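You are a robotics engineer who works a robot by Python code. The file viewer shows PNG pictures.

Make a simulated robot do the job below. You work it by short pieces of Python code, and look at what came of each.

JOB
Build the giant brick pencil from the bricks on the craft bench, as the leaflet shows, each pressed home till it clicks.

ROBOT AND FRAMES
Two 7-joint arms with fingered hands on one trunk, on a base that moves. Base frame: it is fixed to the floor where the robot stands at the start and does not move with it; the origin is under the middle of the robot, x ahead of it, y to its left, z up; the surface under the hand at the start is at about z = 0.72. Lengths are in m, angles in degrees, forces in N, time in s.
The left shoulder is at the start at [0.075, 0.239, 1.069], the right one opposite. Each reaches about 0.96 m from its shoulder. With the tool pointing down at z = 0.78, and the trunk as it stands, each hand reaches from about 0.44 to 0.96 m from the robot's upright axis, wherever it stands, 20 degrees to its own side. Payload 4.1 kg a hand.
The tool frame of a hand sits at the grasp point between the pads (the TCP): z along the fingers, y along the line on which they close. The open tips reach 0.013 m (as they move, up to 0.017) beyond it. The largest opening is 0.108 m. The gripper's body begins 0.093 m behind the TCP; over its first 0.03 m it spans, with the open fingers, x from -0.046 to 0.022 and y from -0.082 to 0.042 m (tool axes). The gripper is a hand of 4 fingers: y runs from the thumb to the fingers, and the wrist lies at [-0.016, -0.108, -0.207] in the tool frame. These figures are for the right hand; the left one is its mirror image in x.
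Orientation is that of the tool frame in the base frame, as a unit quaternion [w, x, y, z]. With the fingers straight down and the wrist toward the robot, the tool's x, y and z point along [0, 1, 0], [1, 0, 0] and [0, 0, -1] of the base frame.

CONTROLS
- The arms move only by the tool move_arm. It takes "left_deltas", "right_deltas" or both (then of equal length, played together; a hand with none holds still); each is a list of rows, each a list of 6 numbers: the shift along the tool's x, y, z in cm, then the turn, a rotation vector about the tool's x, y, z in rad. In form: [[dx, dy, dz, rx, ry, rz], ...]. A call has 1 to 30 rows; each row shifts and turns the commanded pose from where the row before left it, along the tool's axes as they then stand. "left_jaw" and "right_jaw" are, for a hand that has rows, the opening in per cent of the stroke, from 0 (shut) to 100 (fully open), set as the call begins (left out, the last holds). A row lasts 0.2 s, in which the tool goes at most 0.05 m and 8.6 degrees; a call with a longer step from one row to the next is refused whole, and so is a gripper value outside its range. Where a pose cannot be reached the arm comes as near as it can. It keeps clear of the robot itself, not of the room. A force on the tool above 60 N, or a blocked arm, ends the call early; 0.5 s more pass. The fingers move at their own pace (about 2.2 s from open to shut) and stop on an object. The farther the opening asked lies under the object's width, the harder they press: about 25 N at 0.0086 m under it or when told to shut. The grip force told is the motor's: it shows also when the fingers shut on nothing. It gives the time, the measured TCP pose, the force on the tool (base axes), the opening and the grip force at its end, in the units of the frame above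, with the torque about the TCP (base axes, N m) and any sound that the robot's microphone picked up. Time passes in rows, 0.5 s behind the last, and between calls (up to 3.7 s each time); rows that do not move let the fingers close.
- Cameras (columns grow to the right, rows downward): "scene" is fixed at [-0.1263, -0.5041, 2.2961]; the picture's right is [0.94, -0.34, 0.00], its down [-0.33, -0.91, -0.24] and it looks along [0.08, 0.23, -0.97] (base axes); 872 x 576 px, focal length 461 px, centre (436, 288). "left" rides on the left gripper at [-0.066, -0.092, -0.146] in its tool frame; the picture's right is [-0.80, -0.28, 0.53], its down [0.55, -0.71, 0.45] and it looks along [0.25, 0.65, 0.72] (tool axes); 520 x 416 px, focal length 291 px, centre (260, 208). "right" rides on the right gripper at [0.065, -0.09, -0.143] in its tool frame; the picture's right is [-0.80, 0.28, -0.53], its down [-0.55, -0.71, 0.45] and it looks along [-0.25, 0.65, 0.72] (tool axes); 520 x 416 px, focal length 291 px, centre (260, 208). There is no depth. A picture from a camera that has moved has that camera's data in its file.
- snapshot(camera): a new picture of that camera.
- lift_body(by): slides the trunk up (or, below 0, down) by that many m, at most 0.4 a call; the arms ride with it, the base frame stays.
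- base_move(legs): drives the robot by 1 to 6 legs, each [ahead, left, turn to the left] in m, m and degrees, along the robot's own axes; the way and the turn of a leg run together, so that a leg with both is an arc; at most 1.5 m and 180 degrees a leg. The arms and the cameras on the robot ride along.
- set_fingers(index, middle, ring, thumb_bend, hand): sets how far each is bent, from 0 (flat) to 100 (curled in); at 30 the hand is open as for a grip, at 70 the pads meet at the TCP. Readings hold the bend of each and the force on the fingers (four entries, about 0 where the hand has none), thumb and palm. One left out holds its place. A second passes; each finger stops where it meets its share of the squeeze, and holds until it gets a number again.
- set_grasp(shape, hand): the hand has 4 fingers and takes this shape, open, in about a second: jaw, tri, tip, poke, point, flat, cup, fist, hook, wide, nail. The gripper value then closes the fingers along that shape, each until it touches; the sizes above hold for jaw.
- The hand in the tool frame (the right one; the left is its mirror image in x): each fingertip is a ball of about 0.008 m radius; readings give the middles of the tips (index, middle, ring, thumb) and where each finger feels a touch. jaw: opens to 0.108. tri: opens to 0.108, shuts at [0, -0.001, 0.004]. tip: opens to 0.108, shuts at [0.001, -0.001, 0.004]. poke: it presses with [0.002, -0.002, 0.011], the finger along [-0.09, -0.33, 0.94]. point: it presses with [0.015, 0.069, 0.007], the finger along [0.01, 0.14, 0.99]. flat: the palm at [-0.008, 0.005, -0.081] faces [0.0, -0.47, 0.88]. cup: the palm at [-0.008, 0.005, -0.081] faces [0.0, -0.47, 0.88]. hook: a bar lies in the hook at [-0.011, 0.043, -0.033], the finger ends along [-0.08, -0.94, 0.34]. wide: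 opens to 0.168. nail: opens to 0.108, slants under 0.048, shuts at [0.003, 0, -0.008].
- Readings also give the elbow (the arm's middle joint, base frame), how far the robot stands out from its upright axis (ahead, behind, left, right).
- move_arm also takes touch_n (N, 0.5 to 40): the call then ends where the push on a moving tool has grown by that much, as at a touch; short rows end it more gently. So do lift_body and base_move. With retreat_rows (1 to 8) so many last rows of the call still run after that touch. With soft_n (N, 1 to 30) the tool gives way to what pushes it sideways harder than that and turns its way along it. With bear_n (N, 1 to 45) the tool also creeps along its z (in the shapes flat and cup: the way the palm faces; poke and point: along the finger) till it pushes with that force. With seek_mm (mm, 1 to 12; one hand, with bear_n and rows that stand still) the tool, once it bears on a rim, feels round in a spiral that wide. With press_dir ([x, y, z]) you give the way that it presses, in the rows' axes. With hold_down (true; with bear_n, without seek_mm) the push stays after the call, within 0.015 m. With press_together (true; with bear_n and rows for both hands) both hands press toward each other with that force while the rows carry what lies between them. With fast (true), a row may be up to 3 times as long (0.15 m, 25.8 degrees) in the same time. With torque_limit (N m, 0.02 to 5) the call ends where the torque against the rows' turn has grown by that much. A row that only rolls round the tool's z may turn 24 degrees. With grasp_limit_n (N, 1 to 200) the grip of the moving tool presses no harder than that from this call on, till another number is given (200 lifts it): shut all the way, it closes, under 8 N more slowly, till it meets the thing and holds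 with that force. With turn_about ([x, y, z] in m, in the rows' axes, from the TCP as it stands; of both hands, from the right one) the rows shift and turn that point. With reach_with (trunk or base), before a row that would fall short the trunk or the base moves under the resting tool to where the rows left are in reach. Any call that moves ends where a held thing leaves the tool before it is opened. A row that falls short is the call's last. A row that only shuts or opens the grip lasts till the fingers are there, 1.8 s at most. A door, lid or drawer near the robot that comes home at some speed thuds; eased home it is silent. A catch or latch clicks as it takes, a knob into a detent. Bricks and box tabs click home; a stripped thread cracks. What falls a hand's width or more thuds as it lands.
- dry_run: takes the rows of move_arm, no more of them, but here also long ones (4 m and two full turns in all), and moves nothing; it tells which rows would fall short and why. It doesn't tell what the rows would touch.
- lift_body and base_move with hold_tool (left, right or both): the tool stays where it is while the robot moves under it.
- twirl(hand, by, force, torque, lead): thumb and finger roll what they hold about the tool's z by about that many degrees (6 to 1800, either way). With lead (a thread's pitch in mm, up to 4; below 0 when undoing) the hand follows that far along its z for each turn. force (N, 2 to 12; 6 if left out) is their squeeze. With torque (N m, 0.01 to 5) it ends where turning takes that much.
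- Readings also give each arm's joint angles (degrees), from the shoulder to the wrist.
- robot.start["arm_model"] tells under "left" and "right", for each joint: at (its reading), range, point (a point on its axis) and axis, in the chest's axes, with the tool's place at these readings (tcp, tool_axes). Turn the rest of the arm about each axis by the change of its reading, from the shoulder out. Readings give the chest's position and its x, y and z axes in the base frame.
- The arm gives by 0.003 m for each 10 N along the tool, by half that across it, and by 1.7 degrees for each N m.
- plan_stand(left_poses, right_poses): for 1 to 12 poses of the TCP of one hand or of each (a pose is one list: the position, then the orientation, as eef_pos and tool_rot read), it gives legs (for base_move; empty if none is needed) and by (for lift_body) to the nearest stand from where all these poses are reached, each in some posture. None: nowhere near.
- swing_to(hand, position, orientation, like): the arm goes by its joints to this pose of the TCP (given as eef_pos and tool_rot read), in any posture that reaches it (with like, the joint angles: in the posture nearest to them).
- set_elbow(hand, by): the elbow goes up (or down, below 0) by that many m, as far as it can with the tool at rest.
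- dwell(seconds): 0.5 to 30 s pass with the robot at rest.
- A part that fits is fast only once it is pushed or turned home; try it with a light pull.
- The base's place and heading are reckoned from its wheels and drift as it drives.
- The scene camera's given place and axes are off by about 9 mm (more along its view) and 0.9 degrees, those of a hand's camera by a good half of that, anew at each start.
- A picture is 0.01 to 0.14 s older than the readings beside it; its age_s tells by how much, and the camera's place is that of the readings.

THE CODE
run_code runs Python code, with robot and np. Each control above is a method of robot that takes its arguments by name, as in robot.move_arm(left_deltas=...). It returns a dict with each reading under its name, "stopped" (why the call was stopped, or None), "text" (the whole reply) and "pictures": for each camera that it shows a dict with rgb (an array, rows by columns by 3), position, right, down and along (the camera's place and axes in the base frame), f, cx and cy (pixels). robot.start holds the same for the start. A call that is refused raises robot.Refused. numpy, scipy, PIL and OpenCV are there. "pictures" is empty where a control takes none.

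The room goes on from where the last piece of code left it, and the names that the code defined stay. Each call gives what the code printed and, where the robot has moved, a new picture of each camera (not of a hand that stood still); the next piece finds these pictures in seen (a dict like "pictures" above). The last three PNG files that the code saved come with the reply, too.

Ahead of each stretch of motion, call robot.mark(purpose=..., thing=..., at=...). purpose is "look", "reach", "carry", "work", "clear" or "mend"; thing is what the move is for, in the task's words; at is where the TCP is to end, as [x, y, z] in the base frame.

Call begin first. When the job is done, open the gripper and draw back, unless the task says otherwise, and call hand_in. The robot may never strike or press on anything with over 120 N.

Request:
begin()

```text
The code runs in /workdir/runs/start0.
time_s: 0.0
left_eef_pos: [0.5095, 0.4589, 0.9529]
left_tool_rot: [0.0, 0.707, 0.708, -0.001]
left_ft_force: [0.0, -0.8, 0.0]
left_moment: [-0.01, 0.03, -0.03]
left_gripper_width: 0.1078
left_grip_force: 0.2
left_shape: jaw
left_bend: [30.0, 30.0, 30.0, 30.0]
left_finger forces: [0.0, 0.0, 0.1, 0.1, 0.1, 0.1]
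left_fingertips: [[-0.0092, 0.0607, 0.0045], [0.01, 0.0625, 0.004], [0.0277, 0.0623, -0.0001], [0.0074, -0.0614, 0.0022]]
left_joint angles: [12.1, 70.2, 15.3, 131.8, 67.7, -94.6, 37.2]
left_elbow: [0.1508, 0.5991, 0.9574]
right_eef_pos: [0.5988, -0.1317, 1.0431]
right_tool_rot: [0.0, 0.707, 0.707, -0.001]
right_ft_force: [0.0, -0.1, 0.4]
right_moment: [-0.01, 0.04, -0.04]
right_gripper_width: 0.1076
right_grip_force: 0.1
right_shape: jaw
right_bend: [30.0, 30.0, 30.0, 30.0]
right_finger forces: [0.0, 0.1, 0.1, 0.0, 0.0, 0.0]
right_fingertips: [[0.0094, 0.0612, 0.0038], [-0.0093, 0.0616, 0.0043], [-0.0283, 0.0617, 0.0], [-0.0074, -0.0606, 0.0017]]
right_joint angles: [90.9, 60.4, -56.5, 105.0, -106.0, 90.9, -117.1]
right_elbow: [0.389, -0.4588, 1.1838]
trunk travel left (down, up): [-0.575, 0.365]
robot x, y, heading: [0.0067, 0.0024, 0.2]
stands out: [0.68, 0.289, 0.683, 0.53]
chest position: [0.0037, 0.0014, 1.0681]
chest axes: [[1.0, 0.0, -0.0035], [0.0, 1.0, -0.001], [0.0035, 0.001, 1.0]]
at 0 s; pictures: scene, right, left
```

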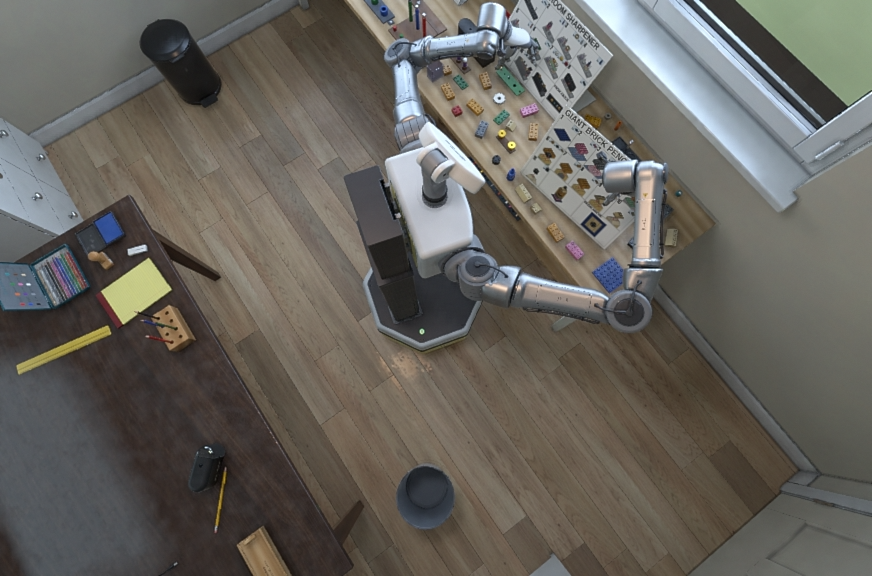

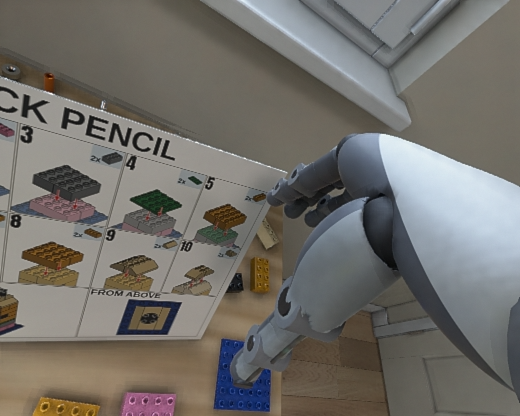

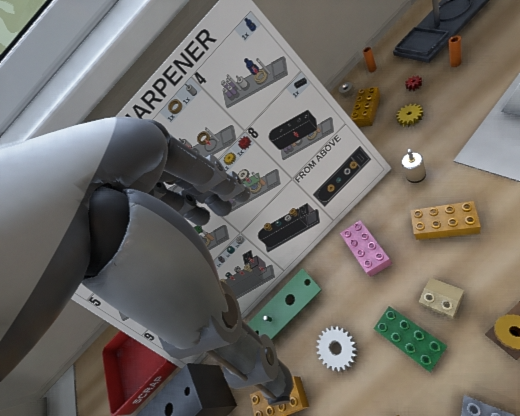

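```python
from PIL import Image
import cv2, os
print(robot.start.keys())
P=robot.start['pictures']
for k,v in P.items():
    print(k, {a:(b if a!='rgb' else b.shape) for a,b in v.items()})
def save(img,name,box=None,s=3):
    im=Image.fromarray(img)
    if box: im=im.crop(box)
    im=im.resize((int(im.width*s),int(im.height*s)),Image.LANCZOS)
    im.save(name)
save(P['scene']['rgb'],'a.png',(400,0,730,320),4)
save(P['right']['rgb'],'b.png',(0,60,320,416),4)
print(robot.start['arm_model'])
```

```text
dict_keys(['stopped', 'text', 'time_s', 'left_eef_pos', 'left_tool_rot', 'left_ft_force', 'left_moment', 'left_gripper_width', 'left_grip_force', 'left_shape', 'left_bend', 'left_finger forces', 'left_fingertips', 'left_joint angles', 'left_elbow', 'right_eef_pos', 'right_tool_rot', 'right_ft_force', 'right_moment', 'right_gripper_width', 'right_grip_force', 'right_shape', 'right_bend', 'right_finger forces', 'right_fingertips', 'right_joint angles', 'right_elbow', 'trunk travel left (down, up)', 'robot x, y, heading', 'stands out', 'chest position', 'chest axes', 'pictures', 'arm_model'])
scene {'position': array([-0.1263, -0.5041,  2.2961]), 'right': array([ 0.9393, -0.343 ,  0.    ]), 'down': array([-0.3326, -0.9109, -0.2442]), 'along': array([ 0.0838,  0.2294, -0.9697]), 'f': 460.9, 'cx': 436.0, 'cy': 288.0, 'age_s': 0.103, 'rgb': (576, 872, 3)}
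right {'position': array([ 0.5083, -0.0665,  1.1862]), 'right': array([ 0.2839, -0.7968,  0.5333]), 'down': array([-0.7069, -0.5498, -0.445 ]), 'along': array([ 0.6478, -0.2507, -0.7193]), 'f': 290.7, 'cx': 260.0, 'cy': 208.0, 'age_s': 0.028, 'rgb': (416, 520, 3)}
left {'position': array([0.4176, 0.3948, 1.1011]), 'right': array([-0.2831, -0.7988, -0.5308]), 'down': array([-0.7069,  0.5479, -0.4474]), 'along': array([ 0.6482,  0.2485, -0.7197]), 'f': 290.7, 'cx': 260.0, 'cy': 208.0, 'age_s': 0.041, 'rgb': (416, 520, 3)}
{'left': {'at': [12.15, 70.23, 15.33, 131.85, 67.67, -94.63, 37.19], 'range': [[-66.0, 170.0], [-23.0, 147.0], [-147.0, 147.0], [2.0, 144.0], [-164.0, 164.0], [-115.0, 115.0], [-172.0, 172.0]], 'point': [[0.0663, 0.1645, 0.0007], [0.0709, 0.238, 0.0013], [0.0855, 0.3457, -0.036], [0.148, 0.5979, -0.1089], [0.2315, 0.5569, -0.0496], [0.3936, 0.4735, 0.0966], [0.427, 0.4735, 0.0528]], 'axis': [[0.001, -0.955, -0.2965], [0.9769, -0.0624, 0.2044], [-0.1277, -0.9374, 0.324], [0.4235, -0.3469, -0.8368], [-0.5829, 0.6027, -0.5449], [-0.4805, -0.7965, -0.367], [-0.606, -0.0009, 0.7955]], 'slides': [False, False, False, False, False, False, False], 'tcp': [0.503, 0.4575, -0.1098], 'tool_axes': [[-0.0004, 1.0, 0.0009], [1.0, 0.0004, 0.0052], [0.0052, 0.0009, -1.0]]}, 'right': {'at': [90.87, 60.37, -56.53, 105.03, -106.01, 90.93, -117.12], 'range': [[-66.0, 170.0], [-23.0, 147.0], [-147.0, 147.0], [2.0, 144.0], [-164.0, 164.0], [-115.0, 115.0], [-172.0, 172.0]], 'point': [[0.0663, -0.1668, 0.0004], [0.0879, -0.2339, 0.0215], [0.1716, -0.3086, 0.0461], [0.3845, -0.4594, 0.1149], [0.4486, -0.3792, 0.1551], [0.4817, -0.1497, 0.1851], [0.5151, -0.1497, 0.1413]], 'axis': [[-0.001, -0.9556, 0.2945], [0.0185, -0.2945, -0.9555], [0.7284, -0.6506, 0.2147], [-0.3932, -0.1404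, 0.9087], [0.353, 0.8895, 0.2902], [-0.7076, 0.4567, -0.5392], [0.6063, 0.0006, -0.7952]], 'slides': [False, False, False, False, False, False, False], 'tcp': [0.5911, -0.1334, -0.0213], 'tool_axes': [[0.0003, 1.0, 0.001], [1.0, -0.0004, 0.0057], [0.0057, 0.001, -1.0]]}}
at 0 s; pictures: a.png, b.png
```

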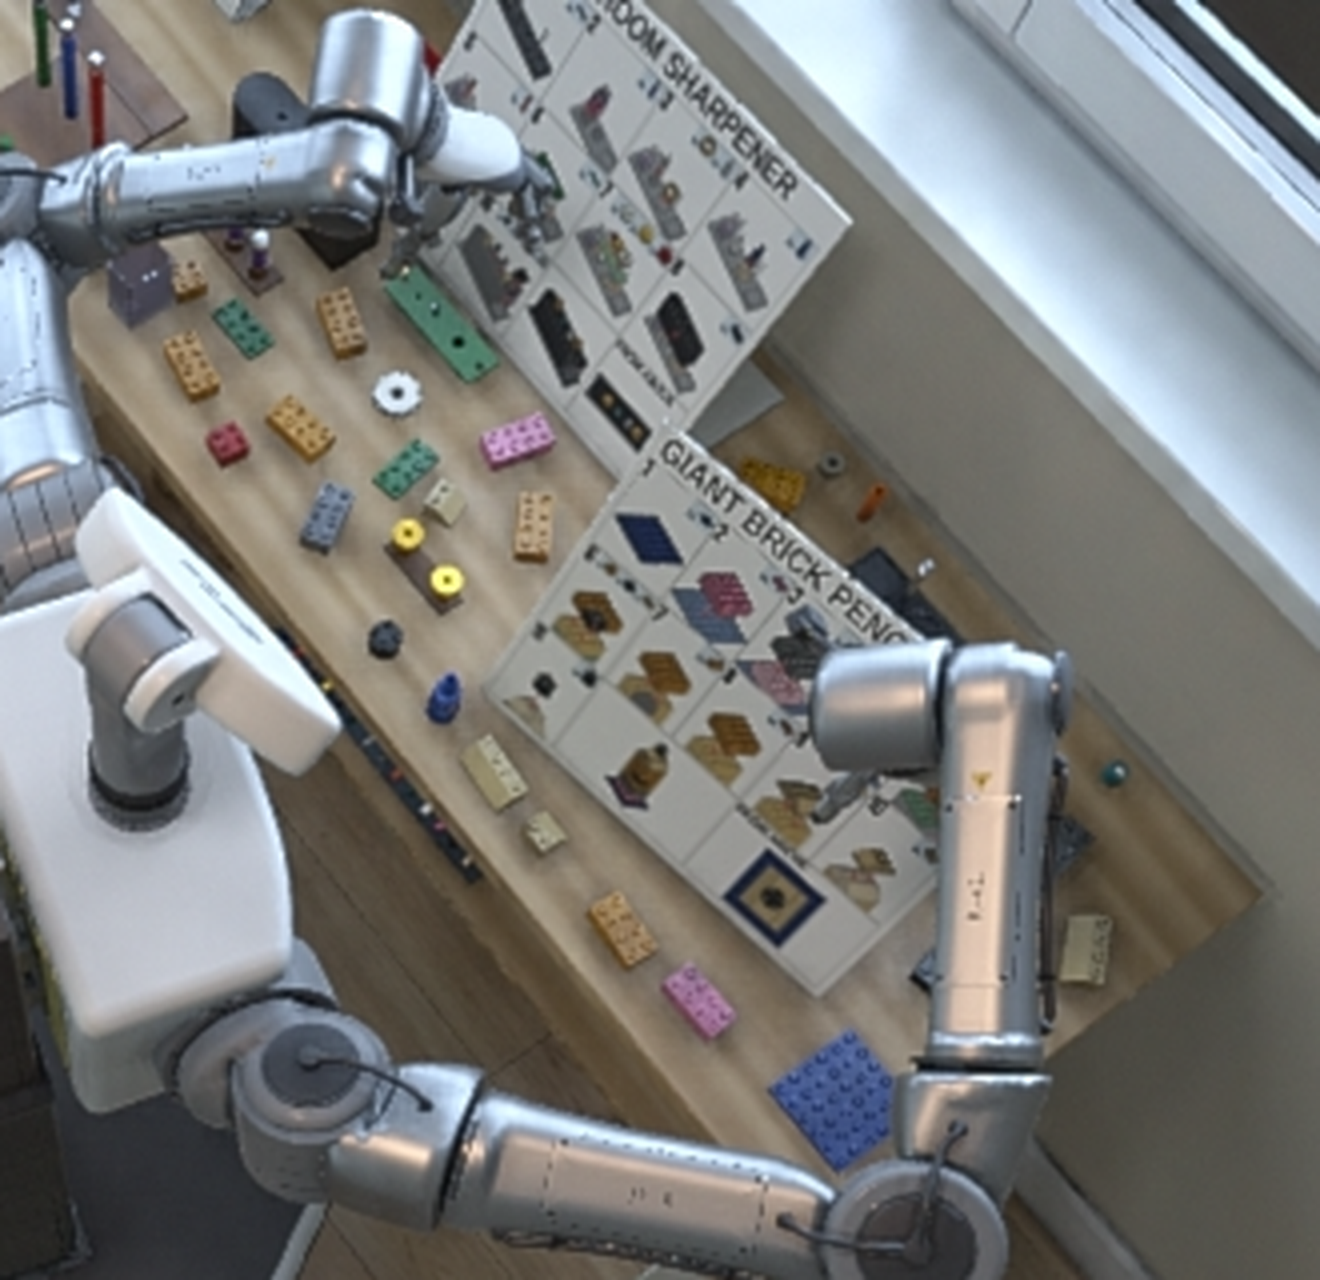

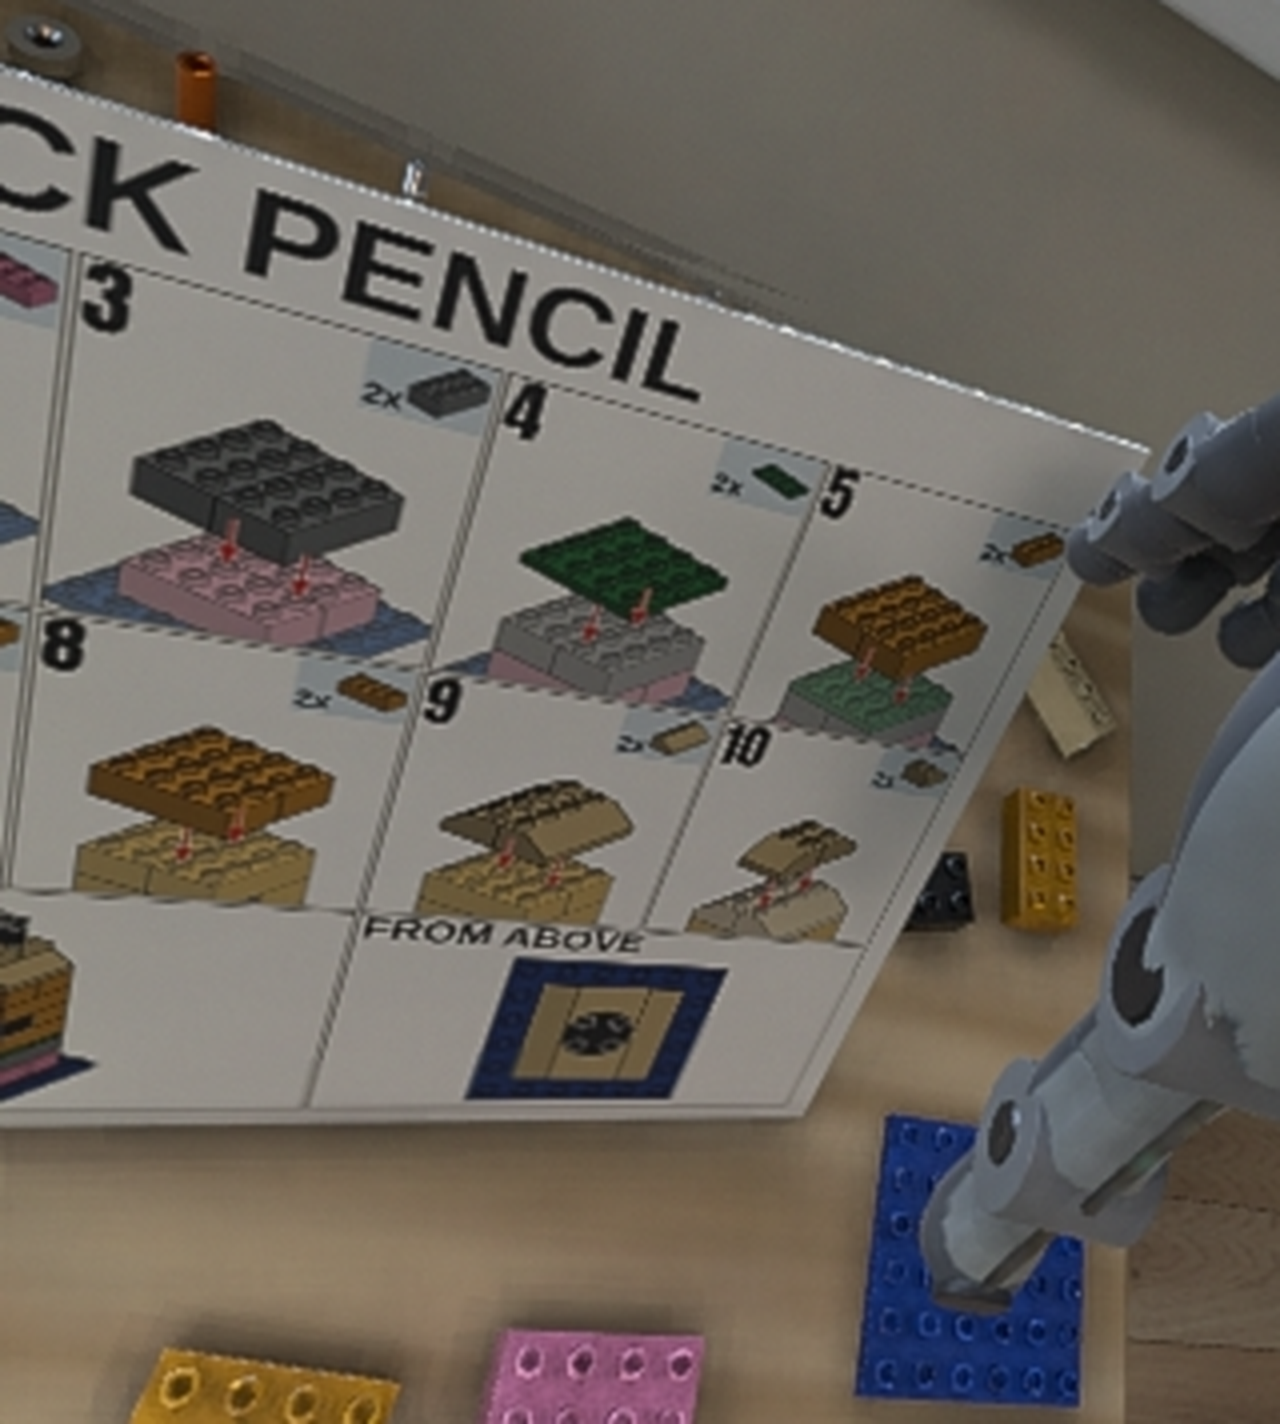

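```python
from scipy.spatial.transform import Rotation as Rot
def snap(cam,n=6):
    L=[robot.snapshot(camera=cam) for i in range(n)]
    L=[l['pictures'][cam] for l in L]
    p=dict(L[-1]); p['rgb']=np.clip(np.mean([l['rgb'].astype(float) for l in L],0)+.5,0,255).astype(np.uint8)
    return p
def proj(p,X):
    X=np.atleast_2d(np.array(X,float))-p['position']
    z=X@p['along']
    return np.stack([p['cx']+p['f']*(X@p['right'])/z,p['cy']+p['f']*(X@p['down'])/z],-1)
def ray(p,u,v):
    d=p['along']+p['right']*(u-p['cx'])/p['f']+p['down']*(v-p['cy'])/p['f']
    return d/np.linalg.norm(d)
def hit(p,u,v,z):
    d=ray(p,u,v); return p['position']+d*(z-p['position'][2])/d[2]
def ortho(p,x0,x1,y0,y1,z,res=0.001,grid=0.05):
    # up = +x, left=+y
    H=int((x1-x0)/res);W=int((y1-y0)/res)
    xs=x1-(np.arange(H)+.5)*res; ys=y1-(np.arange(W)+.5)*res
    Y,X=np.meshgrid(ys,xs)
    uv=proj(p,np.stack([X.ravel(),Y.ravel(),np.full(X.size,z)],1)).reshape(H,W,2).astype(np.float32)
    im=cv2.remap(p['rgb'],uv[...,0]-.5,uv[...,1]-.5,cv2.INTER_CUBIC)
    im=np.ascontiguousarray(im)
    if grid:
        for x in np.arange(np.ceil(x0/grid)*grid,x1,grid):
            r=int((x1-x)/res); cv2.line(im,(0,r),(12,r),(255,0,0),1); cv2.putText(im,'%.2f'%x,(14,r+4),0,0.4,(255,255,0),1)
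        for y in np.arange(np.ceil(y0/grid)*grid,y1,grid):
            c=int((y1-y)/res); cv2.line(im,(c,0),(c,12),(255,0,0),1); cv2.putText(im,'%.2f'%y,(c-15,24),0,0.4,(255,255,0),1)
        for x in np.arange(np.ceil(x0/grid)*grid,x1,grid):
            for y in np.arange(np.ceil(y0/grid)*grid,y1,grid):
                cv2.circle(im,(int((y1-y)/res),int((x1-x)/res)),1,(255,0,0),-1)
    return im
S0=snap('scene',12); R0=snap('right',8); L0=snap('left',8)
Image.fromarray(ortho(S0,0.1,0.95,-0.55,0.85,0.73,0.001)).save('a.png')
save(S0['rgb'],'b.png',(510,95,660,260),8)
save(L0['rgb'],'c.png',None,2.5)
```

```text
at 0 s; pictures: a.png, b.png, c.png
```

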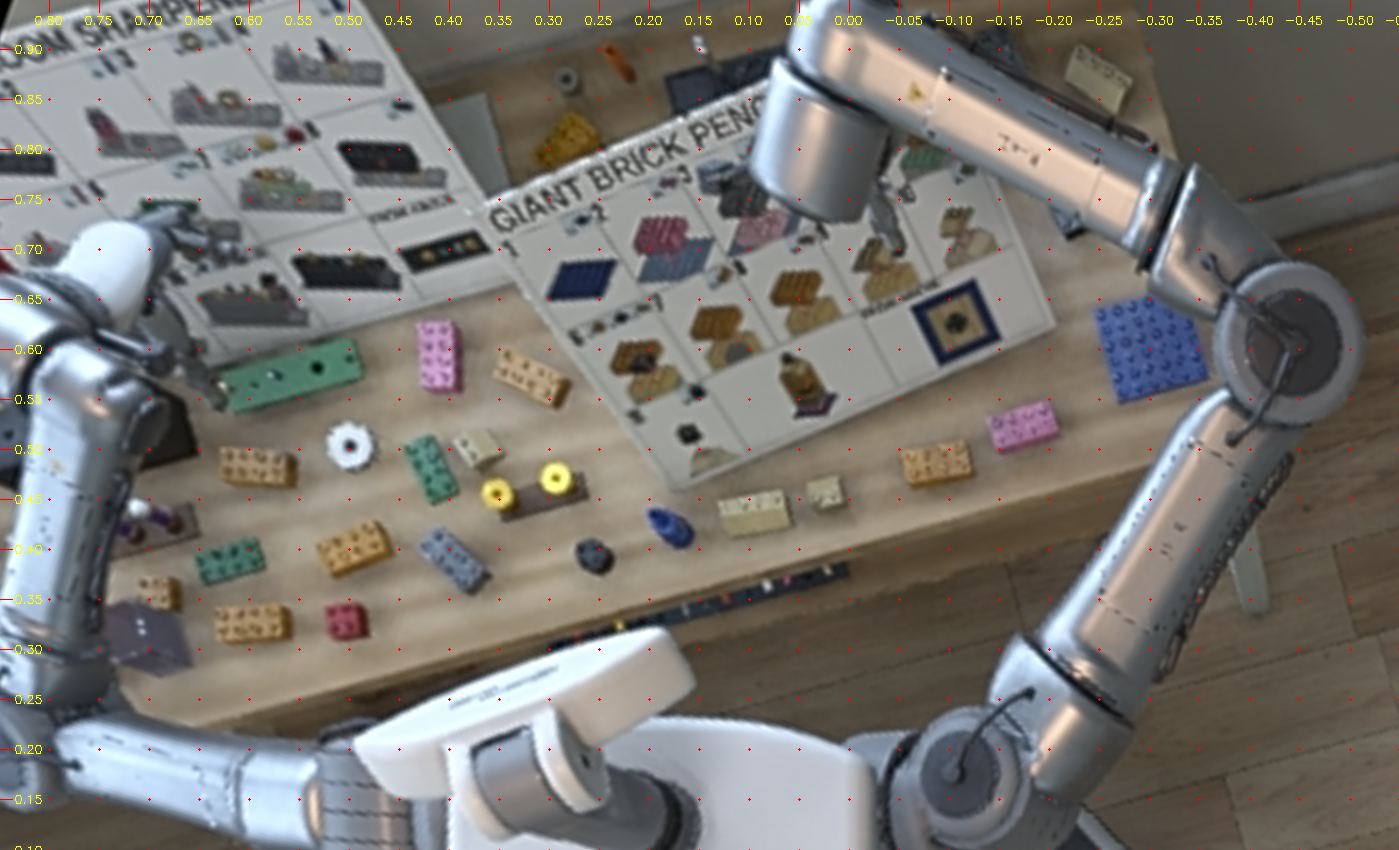

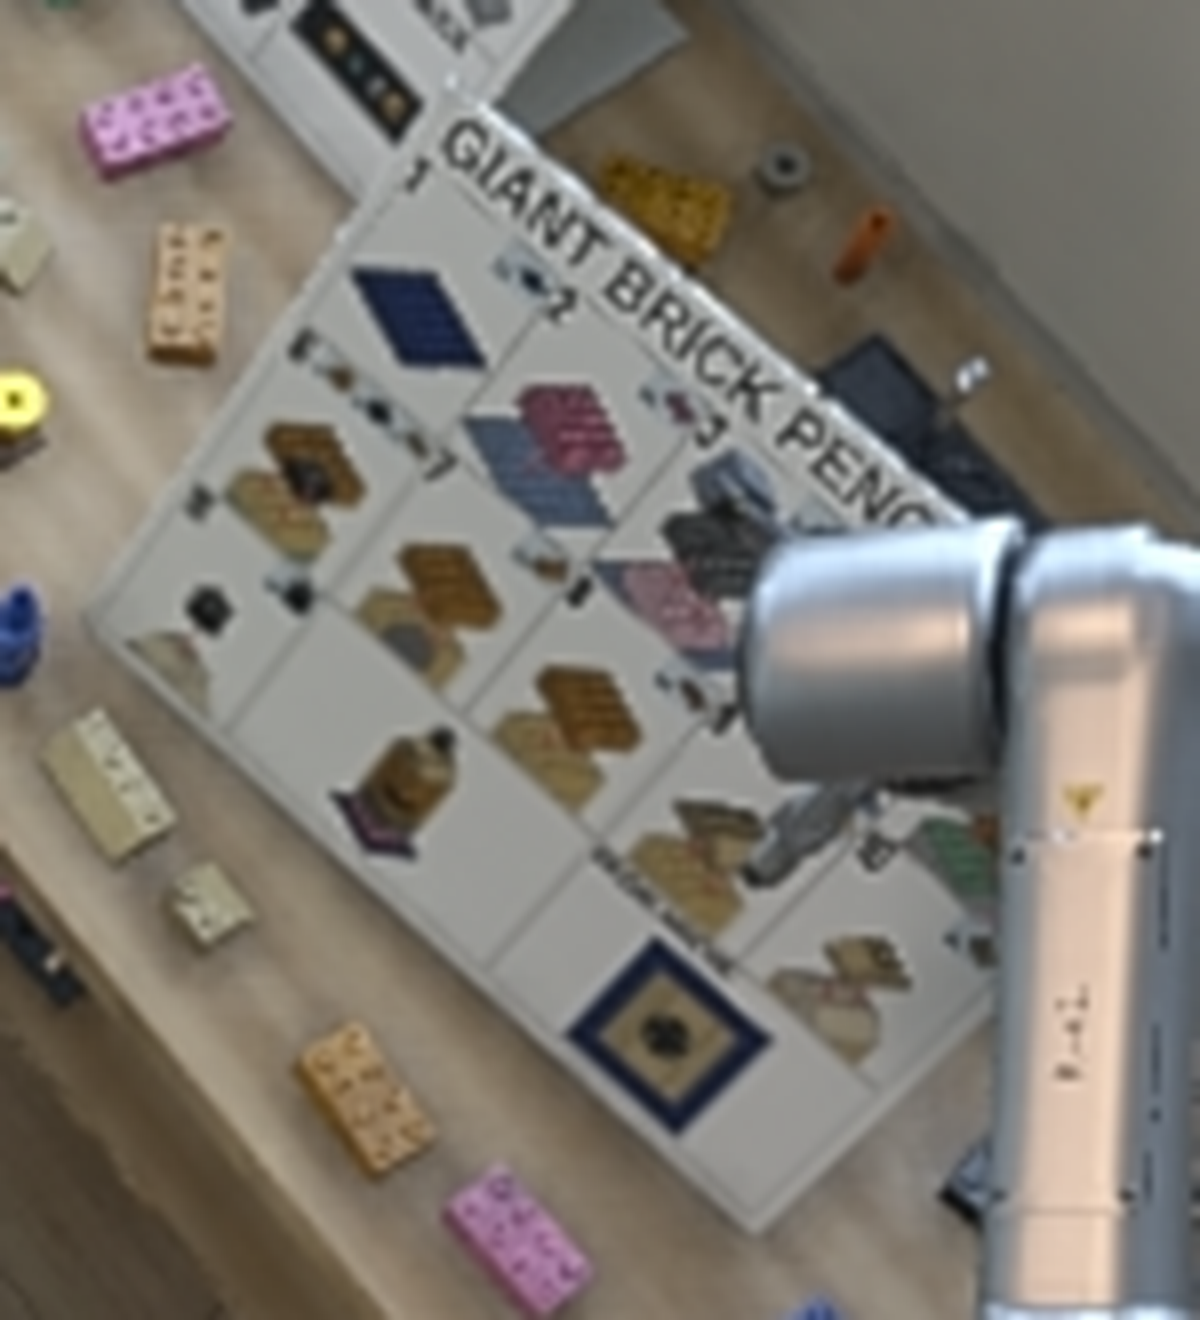

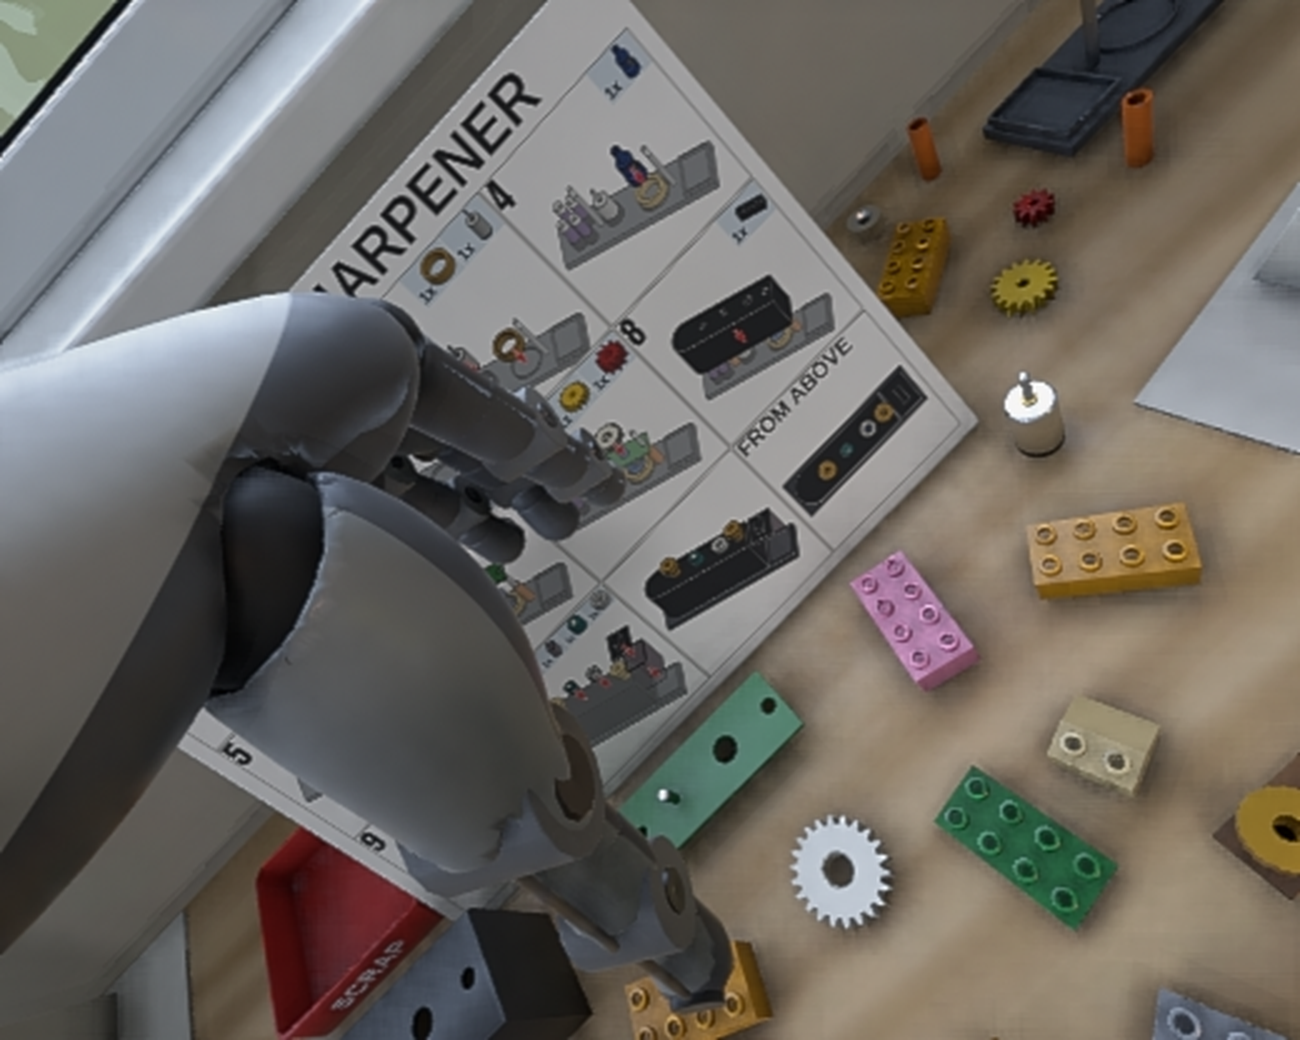

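```python
# stud pitch check from left camera (orange brick), several heights
st=np.array([[1046,534],[1084,528],[1124,522],[1166,515],[1050,564],[1090,559],[1131,554],[1176,548]])/2.5
for z in (0.72,0.744,0.76):
    W=np.array([hit(L0,u,v,z) for u,v in st]); print(z,W.mean(0).round(4),np.linalg.norm(W[3]-W[0])/3,np.linalg.norm(W[4]-W[0]))
st=np.array([[955,817],[989,842],[1025,870],[1064,899],[977,786],[1010,811],[1047,837],[1086,865]])/2.5
for z in (0.72,0.734,0.76):
    W=np.array([hit(L0,u,v,z) for u,v in st]); print(z,W.mean(0).round(4),np.linalg.norm(W[3]-W[0])/3,np.linalg.norm(W[4]-W[0]))
for uv in [(887,1115),(857,1395),(1080,1405),(803,1117),(1148,452),(1040,860),(945,880),(1070,700)]:
    print(uv,hit(R0,uv[0]/4,uv[1]/4+60,0.73).round(3))
Image.fromarray(ortho(R0,0.45,1.05,-0.45,0.05,0.735,0.0006)).save('a.png')
Image.fromarray(ortho(L0,0.35,1.05,0.0,0.8,0.735,0.0007)).save('b.png')
save(S0['rgb'],'c.png',(320,0,540,150),6)
```

```text
0.72 [0.5785 0.3096 0.72  ] 0.017159695739013662 0.017001669091593213
0.744 [0.5684 0.3149 0.744 ] 0.01607905365626285 0.015930978831298737
0.76 [0.5616 0.3185 0.76  ] 0.015358625601095665 0.015217185324435726
0.72 [0.48   0.4223 0.72  ] 0.016920248004272425 0.01771152271973759
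0.734 [0.4777 0.4213 0.734 ] 0.016298669751688286 0.017060876385241876
0.76 [0.4735 0.4194 0.76  ] 0.015144310139746322 0.015852533192606915
(887, 1115) [ 0.643 -0.248  0.73 ]
(857, 1395) [ 0.556 -0.274  0.73 ]
(1080, 1405) [ 0.582 -0.365  0.73 ]
(803, 1117) [ 0.628 -0.216  0.73 ]
(1148, 452) [ 1.07  -0.258  0.73 ]
(1040, 860) [ 0.777 -0.276  0.73 ]
(945, 880) [ 0.743 -0.235  0.73 ]
(1070, 700) [ 0.868 -0.263  0.73 ]
at 0 s; pictures: a.png, b.png, c.png
```

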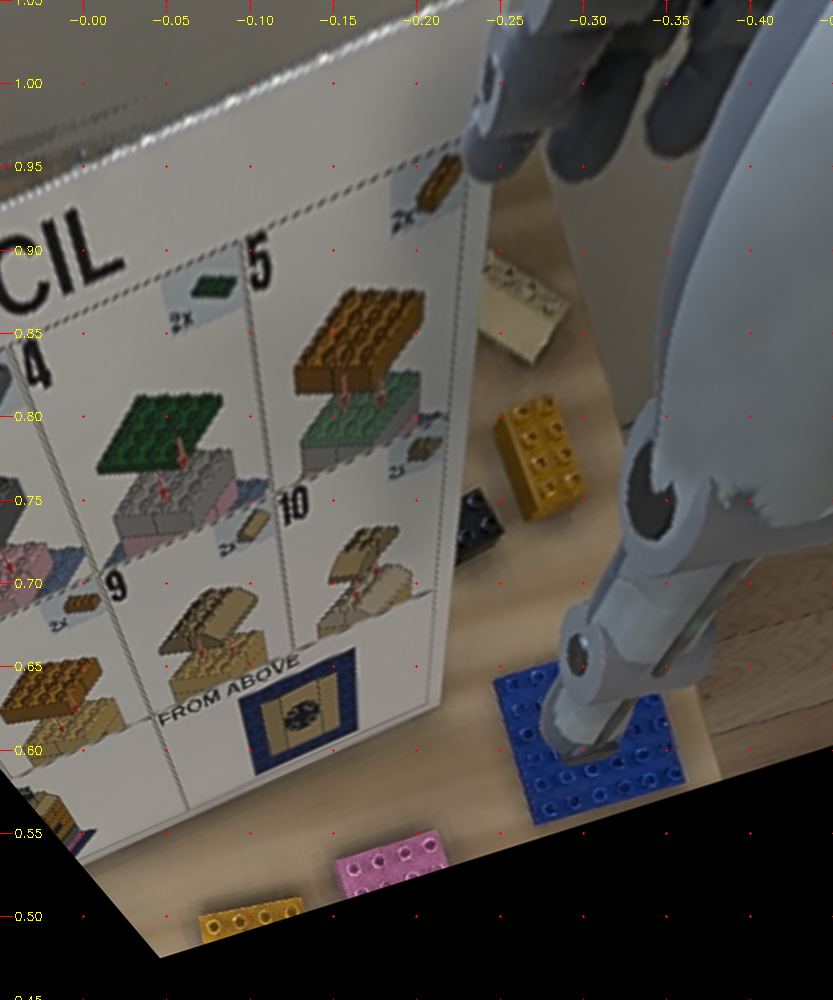

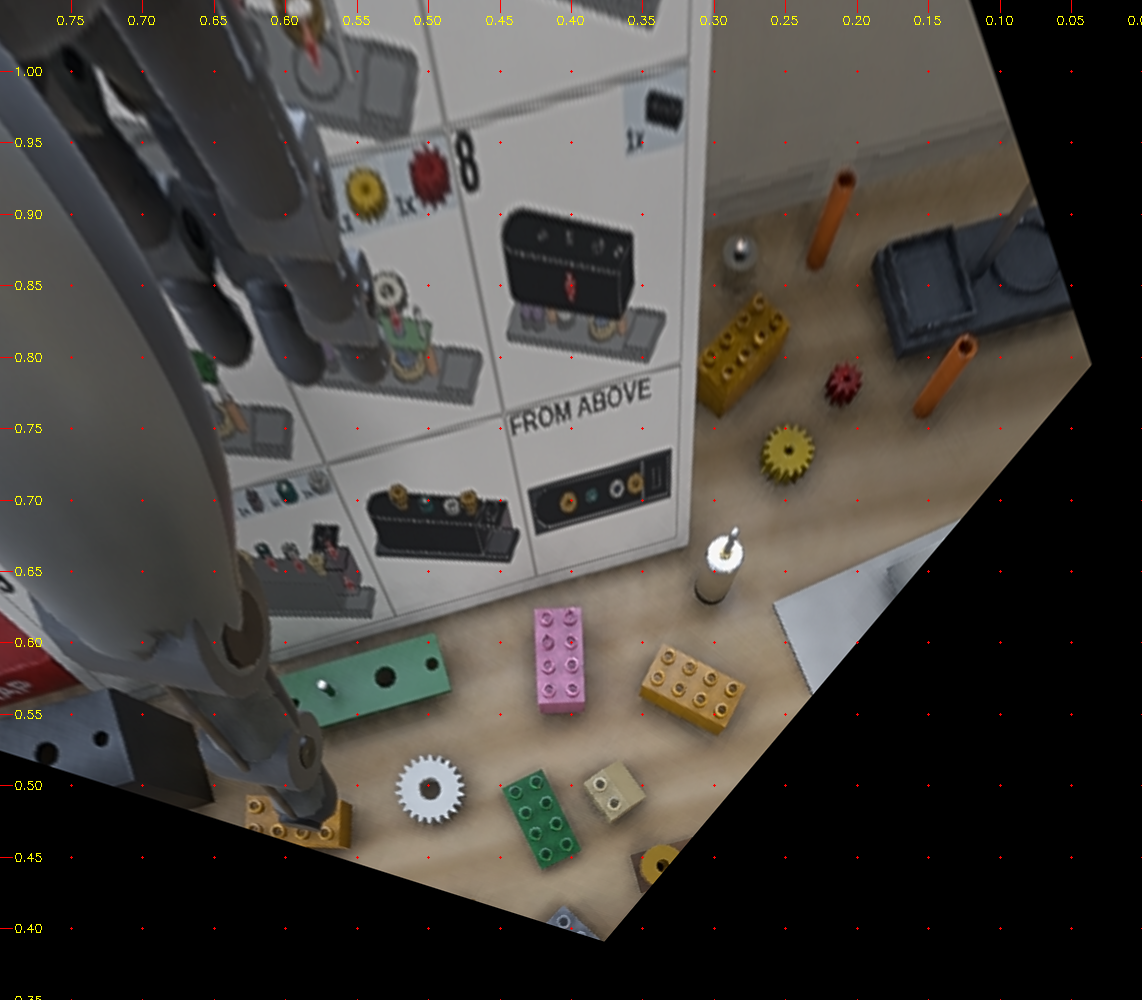

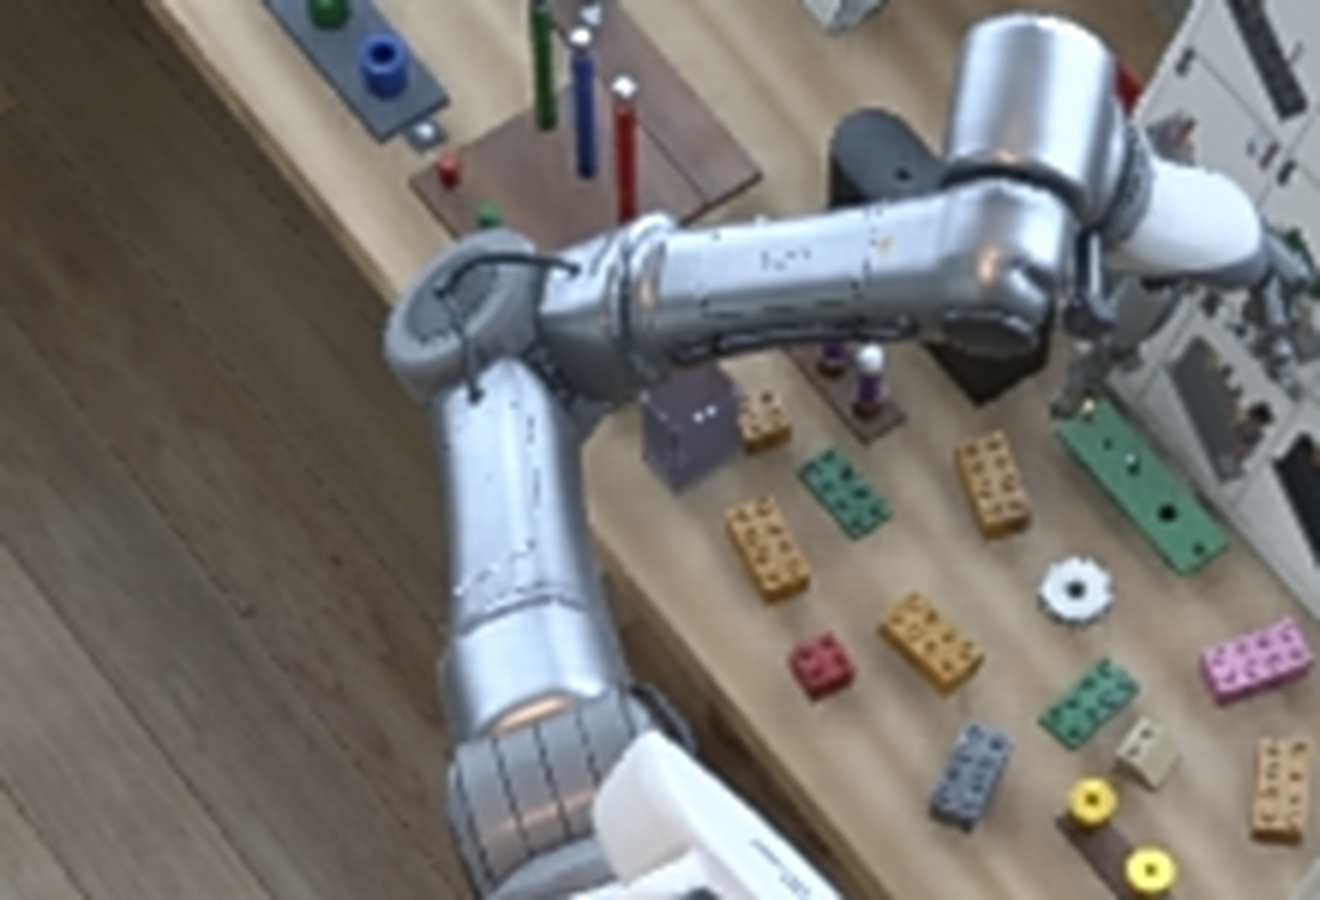

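```python
AM=robot.start['arm_model']
ST=dict(robot.start)
def q2R(q): return Rot.from_quat([q[1],q[2],q[3],q[0]]).as_matrix()
def R2q(R):
    q=Rot.from_matrix(R).as_quat(); return [q[3],q[0],q[1],q[2]]
Rdown=np.array([[0,1,0],[1,0,0],[0,0,-1.]]).T
def Rz(d): return Rot.from_euler('z',d,degrees=True).as_matrix()
def RY(yaw,pitch=0,roll=0):
    # yaw: direction of tool y in the base plane; pitch about tool x, roll about tool y
    return Rz(yaw)@Rdown@Rot.from_euler('xy',[pitch,roll],degrees=True).as_matrix()
def fk(hand,q,chest=None):
    m=AM[hand]; R=np.eye(3); t=np.zeros(3); pts=[]; axs=[]
    for i in range(7):
        a=np.array(m['axis'][i]); a=a/np.linalg.norm(a); p=np.array(m['point'][i])
        pts.append(R@p+t); axs.append(R@a)
        Ri=Rot.from_rotvec(a*np.radians(q[i]-m['at'][i])).as_matrix()
        t=R@(p-Ri@p)+t; R=R@Ri
    tcp=R@np.array(m['tcp'])+t; Rt=R@np.array(m['tool_axes']).T
    if chest is None: chest=(np.array(ST['chest position']),np.array(ST['chest axes']).T)
    c,C=chest
    return C@tcp+c, C@Rt, np.array(pts)@C.T+c, np.array(axs)@C.T
for h in ('left','right'):
    p,R,pts,ax=fk(h,ST[h+'_joint angles']); print(p,ST[h+'_eef_pos'],pts.round(3),ST[h+'_elbow'])
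for yaw in (16,-29,-74,61,106):
    pose=[0.6,-0.305,0.75]+R2q(RY(yaw))
    for h in ('left','right'):
        try:
            r=robot.plan_stand(**{h+'_poses':[pose]}); print(yaw,h,r['text'] if isinstance(r,dict) else r)
        except Exception as e: print(yaw,h,e)
```

```text
[0.50628736 0.45881673 0.95533439] [0.5095, 0.4589, 0.9529] [[0.07  0.166 1.068]
 [0.075 0.239 1.069]
 [0.089 0.347 1.031]
 [0.151 0.599 0.958]
 [0.235 0.558 1.017]
 [0.398 0.475 1.162]
 [0.431 0.475 1.118]] [0.1508, 0.5991, 0.9574]
[ 0.59494769 -0.13204988  1.04549555] [0.5988, -0.1317, 1.0431] [[ 0.07  -0.165  1.068]
 [ 0.092 -0.232  1.09 ]
 [ 0.175 -0.307  1.114]
 [ 0.388 -0.458  1.182]
 [ 0.453 -0.378  1.222]
 [ 0.486 -0.148  1.252]
 [ 0.519 -0.148  1.208]] [0.389, -0.4588, 1.1838]
16 left legs: [[0.15, -0.075, 0.0]]
by: 0.0
16 right legs: []
by: 0.0
-29 left legs: [[0.075, -0.075, 0.0]]
by: 0.0
-29 right legs: []
by: 0.0
-74 left legs: [[0.075, -0.075, 0.0]]
by: 0.0
-74 right legs: []
by: 0.0
61 left legs: [[0.15, -0.15, 0.0]]
by: 0.0
61 right legs: []
by: 0.0
106 left legs: [[0.225, -0.225, 0.0]]
by: 0.0
106 right legs: []
by: -0.1
at 0 s; pictures: scene
```

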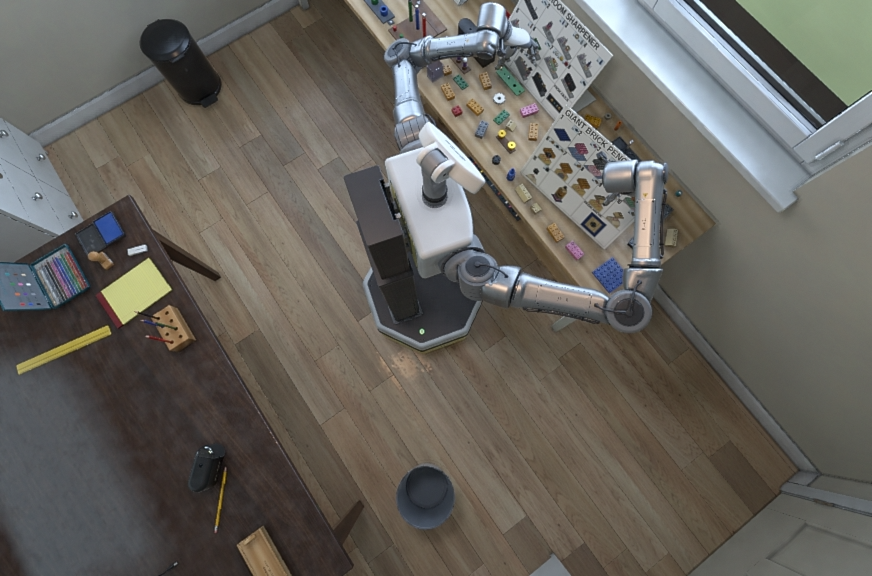

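```python
import time
from scipy.spatial.transform import Slerp
from scipy.optimize import least_squares
def upd(r):
    for k,v in r.items():
        if k!='pictures': ST[k]=v
    return r
def pose(h): return np.array(ST[h+'_eef_pos'],float), q2R(ST[h+'_tool_rot'])
def yaw_of(R): return np.degrees(np.arctan2(R[1,1],R[0,1]))
def dense(p0,R0,wps,blend=0.04):
    # wps: list of (p,R); returns a dense pose path with rounded corners
    Ps=[np.array(p0,float)]+[np.array(w[0],float) for w in wps]; Rs=[R0]+[w[1] for w in wps]
    out=[];
    K=0.05/np.radians(8.6)
    for i in range(len(Ps)-1):
        rv=Rot.from_matrix(Rs[i].T@Rs[i+1]).as_rotvec()
        L=max(np.linalg.norm(Ps[i+1]-Ps[i]),K*np.linalg.norm(rv)); n=max(1,int(np.ceil(L/0.001)))
        for s in np.arange(n)/n:
            out.append(np.r_[Ps[i]+s*(Ps[i+1]-Ps[i]),(Rs[i]@Rot.from_rotvec(s*rv).as_matrix()).ravel()])
    out.append(np.r_[Ps[-1],Rs[-1].ravel()]); out=np.array(out); N=len(out); w=int(blend/0.001)
    cs=np.vstack([np.zeros(12),np.cumsum(out,0)]); sm=np.zeros_like(out)
    for i in range(N):
        k=min(w,i,N-1-i); sm[i]=(cs[i+k+1]-cs[i-k])/(2*k+1)
    return sm[:,:3],Rot.from_matrix(sm[:,3:].reshape(-1,3,3))
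def sample(p0,R0,wps,v=0.042,blend=0.04,n=None):
    Pd,Rd=dense(p0,R0,wps,blend); K=0.05/np.radians(8.6)
    ds=np.maximum(np.linalg.norm(np.diff(Pd,axis=0),axis=1),K*(Rd[:-1].inv()*Rd[1:]).magnitude())+1e-9
    s=np.r_[0,np.cumsum(ds)]; L=s[-1]
    def prof(n):
        w=np.minimum(1,np.minimum((np.arange(n)+1)/2.5,(n-np.arange(n))/3.)); return w
    if n is None:
        n=1
        while L/prof(n).sum()*prof(n).max()>v: n+=1
    w=prof(n); t=np.minimum(np.cumsum(w)/w.sum()*L,L)
    Pn=np.stack([np.interp(t,s,Pd[:,i]) for i in range(3)],1); Rn=Slerp(s,Rd)(t).as_matrix()
    return Pn,Rn
def torows(p0,R0,Pn,Rn):
    rows=[];p=p0;R=R0
    for a,b in zip(Pn,Rn):
        rows.append([float(x) for x in np.r_[100*R.T@(a-p),Rot.from_matrix(R.T@b).as_rotvec()]]); p=a;R=b
    return rows
def plan(h,wps,v=0.042,blend=0.04,n=None):
    p0,R0=pose(h); Pn,Rn=sample(p0,R0,wps,v,blend,n); return torows(p0,R0,Pn,Rn)
def brief(r,h):
    p,R=pose(h); e=Rot.from_matrix(RY(yaw_of(R)).T@R).as_rotvec()
    snd=[l for l in r['text'].split('\n') if not l.startswith(('left_','right_','trunk','robot x','stands','chest','time_s'))]
    print(h,'t',r['time_s'],'p',p,'yaw %.1f'%yaw_of(R),'tilt',np.degrees(e[:2]).round(1),'F',r[h+'_ft_force'],'M',r[h+'_moment'],'w',r[h+'_gripper_width'],'g',r[h+'_grip_force'],'stop',r['stopped'],snd)
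    print('   q',r[h+'_joint angles'],'elbow',r[h+'_elbow'],'chest',r['chest position'])
CAM={'left':dict(t=np.array([-0.066,-0.092,-0.146])),'right':dict(t=np.array([0.065,-0.09,-0.143]))}
for h in CAM:
    p,R=pose(h); c=robot.start['pictures'][h]
    CAM[h]['t']=R.T@(c['position']-p); CAM[h]['R']=R.T@np.stack([c['right'],c['down'],c['along']],1); print(CAM[h])
def vcam(h,p,R):
    M=R@CAM[h]['R']; return dict(position=p+R@CAM[h]['t'],right=M[:,0],down=M[:,1],along=M[:,2],f=290.7,cx=260.,cy=208.)
BL=np.array([0.462,0.172,0.722]);BR=np.array([0.625,-0.21,0.722]);UP=np.array([0.149,0.063,0.245])
def leaf(a,b): return BL+a*(BR-BL)+b*UP
for (p,R) in [((0.50,-0.02,0.90),RY(20)),((0.50,-0.02,0.92),RY(25,15)),((0.50,-0.02,0.92),RY(25,-15)),((0.50,-0.04,0.93),RY(20,-20))]:
    c=vcam('right',np.array(p),R); print(R[:,2].round(2),c['position'].round(3),proj(c,[leaf(a,b) for a in (0,0.2,0.4,0.6) for b in (0,0.45,0.88)]).round(0).tolist())
print(hit(S0,555,328,0),hit(S0,572,320,0),hit(S0,430,350,0.1),hit(S0,365,290,0.2),hit(S0,478,310,0.2))
```

```text
{'t': array([-0.06417921, -0.09219997, -0.14797924]), 'R': array([[-0.79764826,  0.54953068,  0.2485992 ],
       [-0.2834769 , -0.70549191,  0.64956765],
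       [ 0.53232864,  0.44762259,  0.71843154]])}
{'t': array([ 0.06499762, -0.09070238, -0.14306393]), 'R': array([[-0.7975538 , -0.54916932, -0.249683  ],
       [ 0.2831462 , -0.70626932,  0.648817  ],
       [-0.53257347,  0.44677662,  0.71873689]])}
[ 0.  0. -1.] [0.393 0.01  1.043] [[9.0, 195.0], [66.0, 71.0], [137.0, -83.0], [94.0, 237.0], [156.0, 129.0], [232.0, -2.0], [166.0, 273.0], [232.0, 178.0], [310.0, 64.0], [229.0, 304.0], [296.0, 219.0], [375.0, 120.0]]
[-0.23 -0.11 -0.97] [0.427 0.018 1.082] [[63.0, 157.0], [106.0, 50.0], [172.0, -114.0], [129.0, 200.0], [184.0, 111.0], [266.0, -22.0], [189.0, 239.0], [253.0, 164.0], [345.0, 55.0], [242.0, 274.0], [313.0, 210.0], [411.0, 120.0]]
[ 0.23  0.11 -0.97] [ 0.36  -0.014  1.035] [[-18.0, 236.0], [66.0, 122.0], [144.0, 14.0], [66.0, 281.0], [143.0, 174.0], [216.0, 73.0], [139.0, 321.0], [212.0, 220.0], [280.0, 125.0], [204.0, 357.0], [272.0, 261.0], [337.0, 171.0]]
[ 0.32  0.12 -0.94] [ 0.352 -0.025  1.033] [[-75.0, 252.0], [16.0, 126.0], [96.0, 15.0], [25.0, 294.0], [104.0, 176.0], [174.0, 73.0], [109.0, 328.0], [179.0, 219.0], [241.0, 122.0], [180.0, 358.0], [242.0, 256.0], [298.0, 165.0]]
[ 0.56295886 -0.36092788  0.        ] [ 0.65998016 -0.35296023  0.        ] [-0.06752624 -0.26022682  0.1       ] [-0.26090483  0.0967837   0.2       ] [ 0.20160412 -0.17374974  0.2       ]
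at 0 s; pictures: none, as the robot has not moved
```

```python
p=np.array([0.52,0.0,0.90]);R=RY(32,-15)
c=vcam('right',p,R); print(c['position'].round(3),proj(c,[leaf(a,b) for a in (0,0.2,0.4,0.6) for b in (0,0.45,0.88)]).round(0).tolist())
rows=plan('right',[(p,R)])
d=robot.dry_run(right_deltas=rows); print(len(rows),d)
```

```text
[ 0.38  -0.011  1.015] [[-5.0, 235.0], [90.0, 122.0], [179.0, 18.0], [73.0, 290.0], [164.0, 181.0], [248.0, 79.0], [145.0, 341.0], [232.0, 235.0], [313.0, 136.0], [213.0, 389.0], [296.0, 286.0], [373.0, 190.0]]
7 {'stopped': None, 'text': 'every row is in reach\nright fingertips at the last pose, as now bent (base frame): [[0.565, 0.039, 0.912], [0.576, 0.023, 0.913], [0.584, 0.008, 0.917], [0.473, -0.037, 0.883]]', 'every row is in reach': '', 'right fingertips at the last pose, as now bent (base frame)': [[0.565, 0.039, 0.912], [0.576, 0.023, 0.913], [0.584, 0.008, 0.917], [0.473, -0.037, 0.883]], 'pictures': {}}
at 0 s; pictures: scene
```

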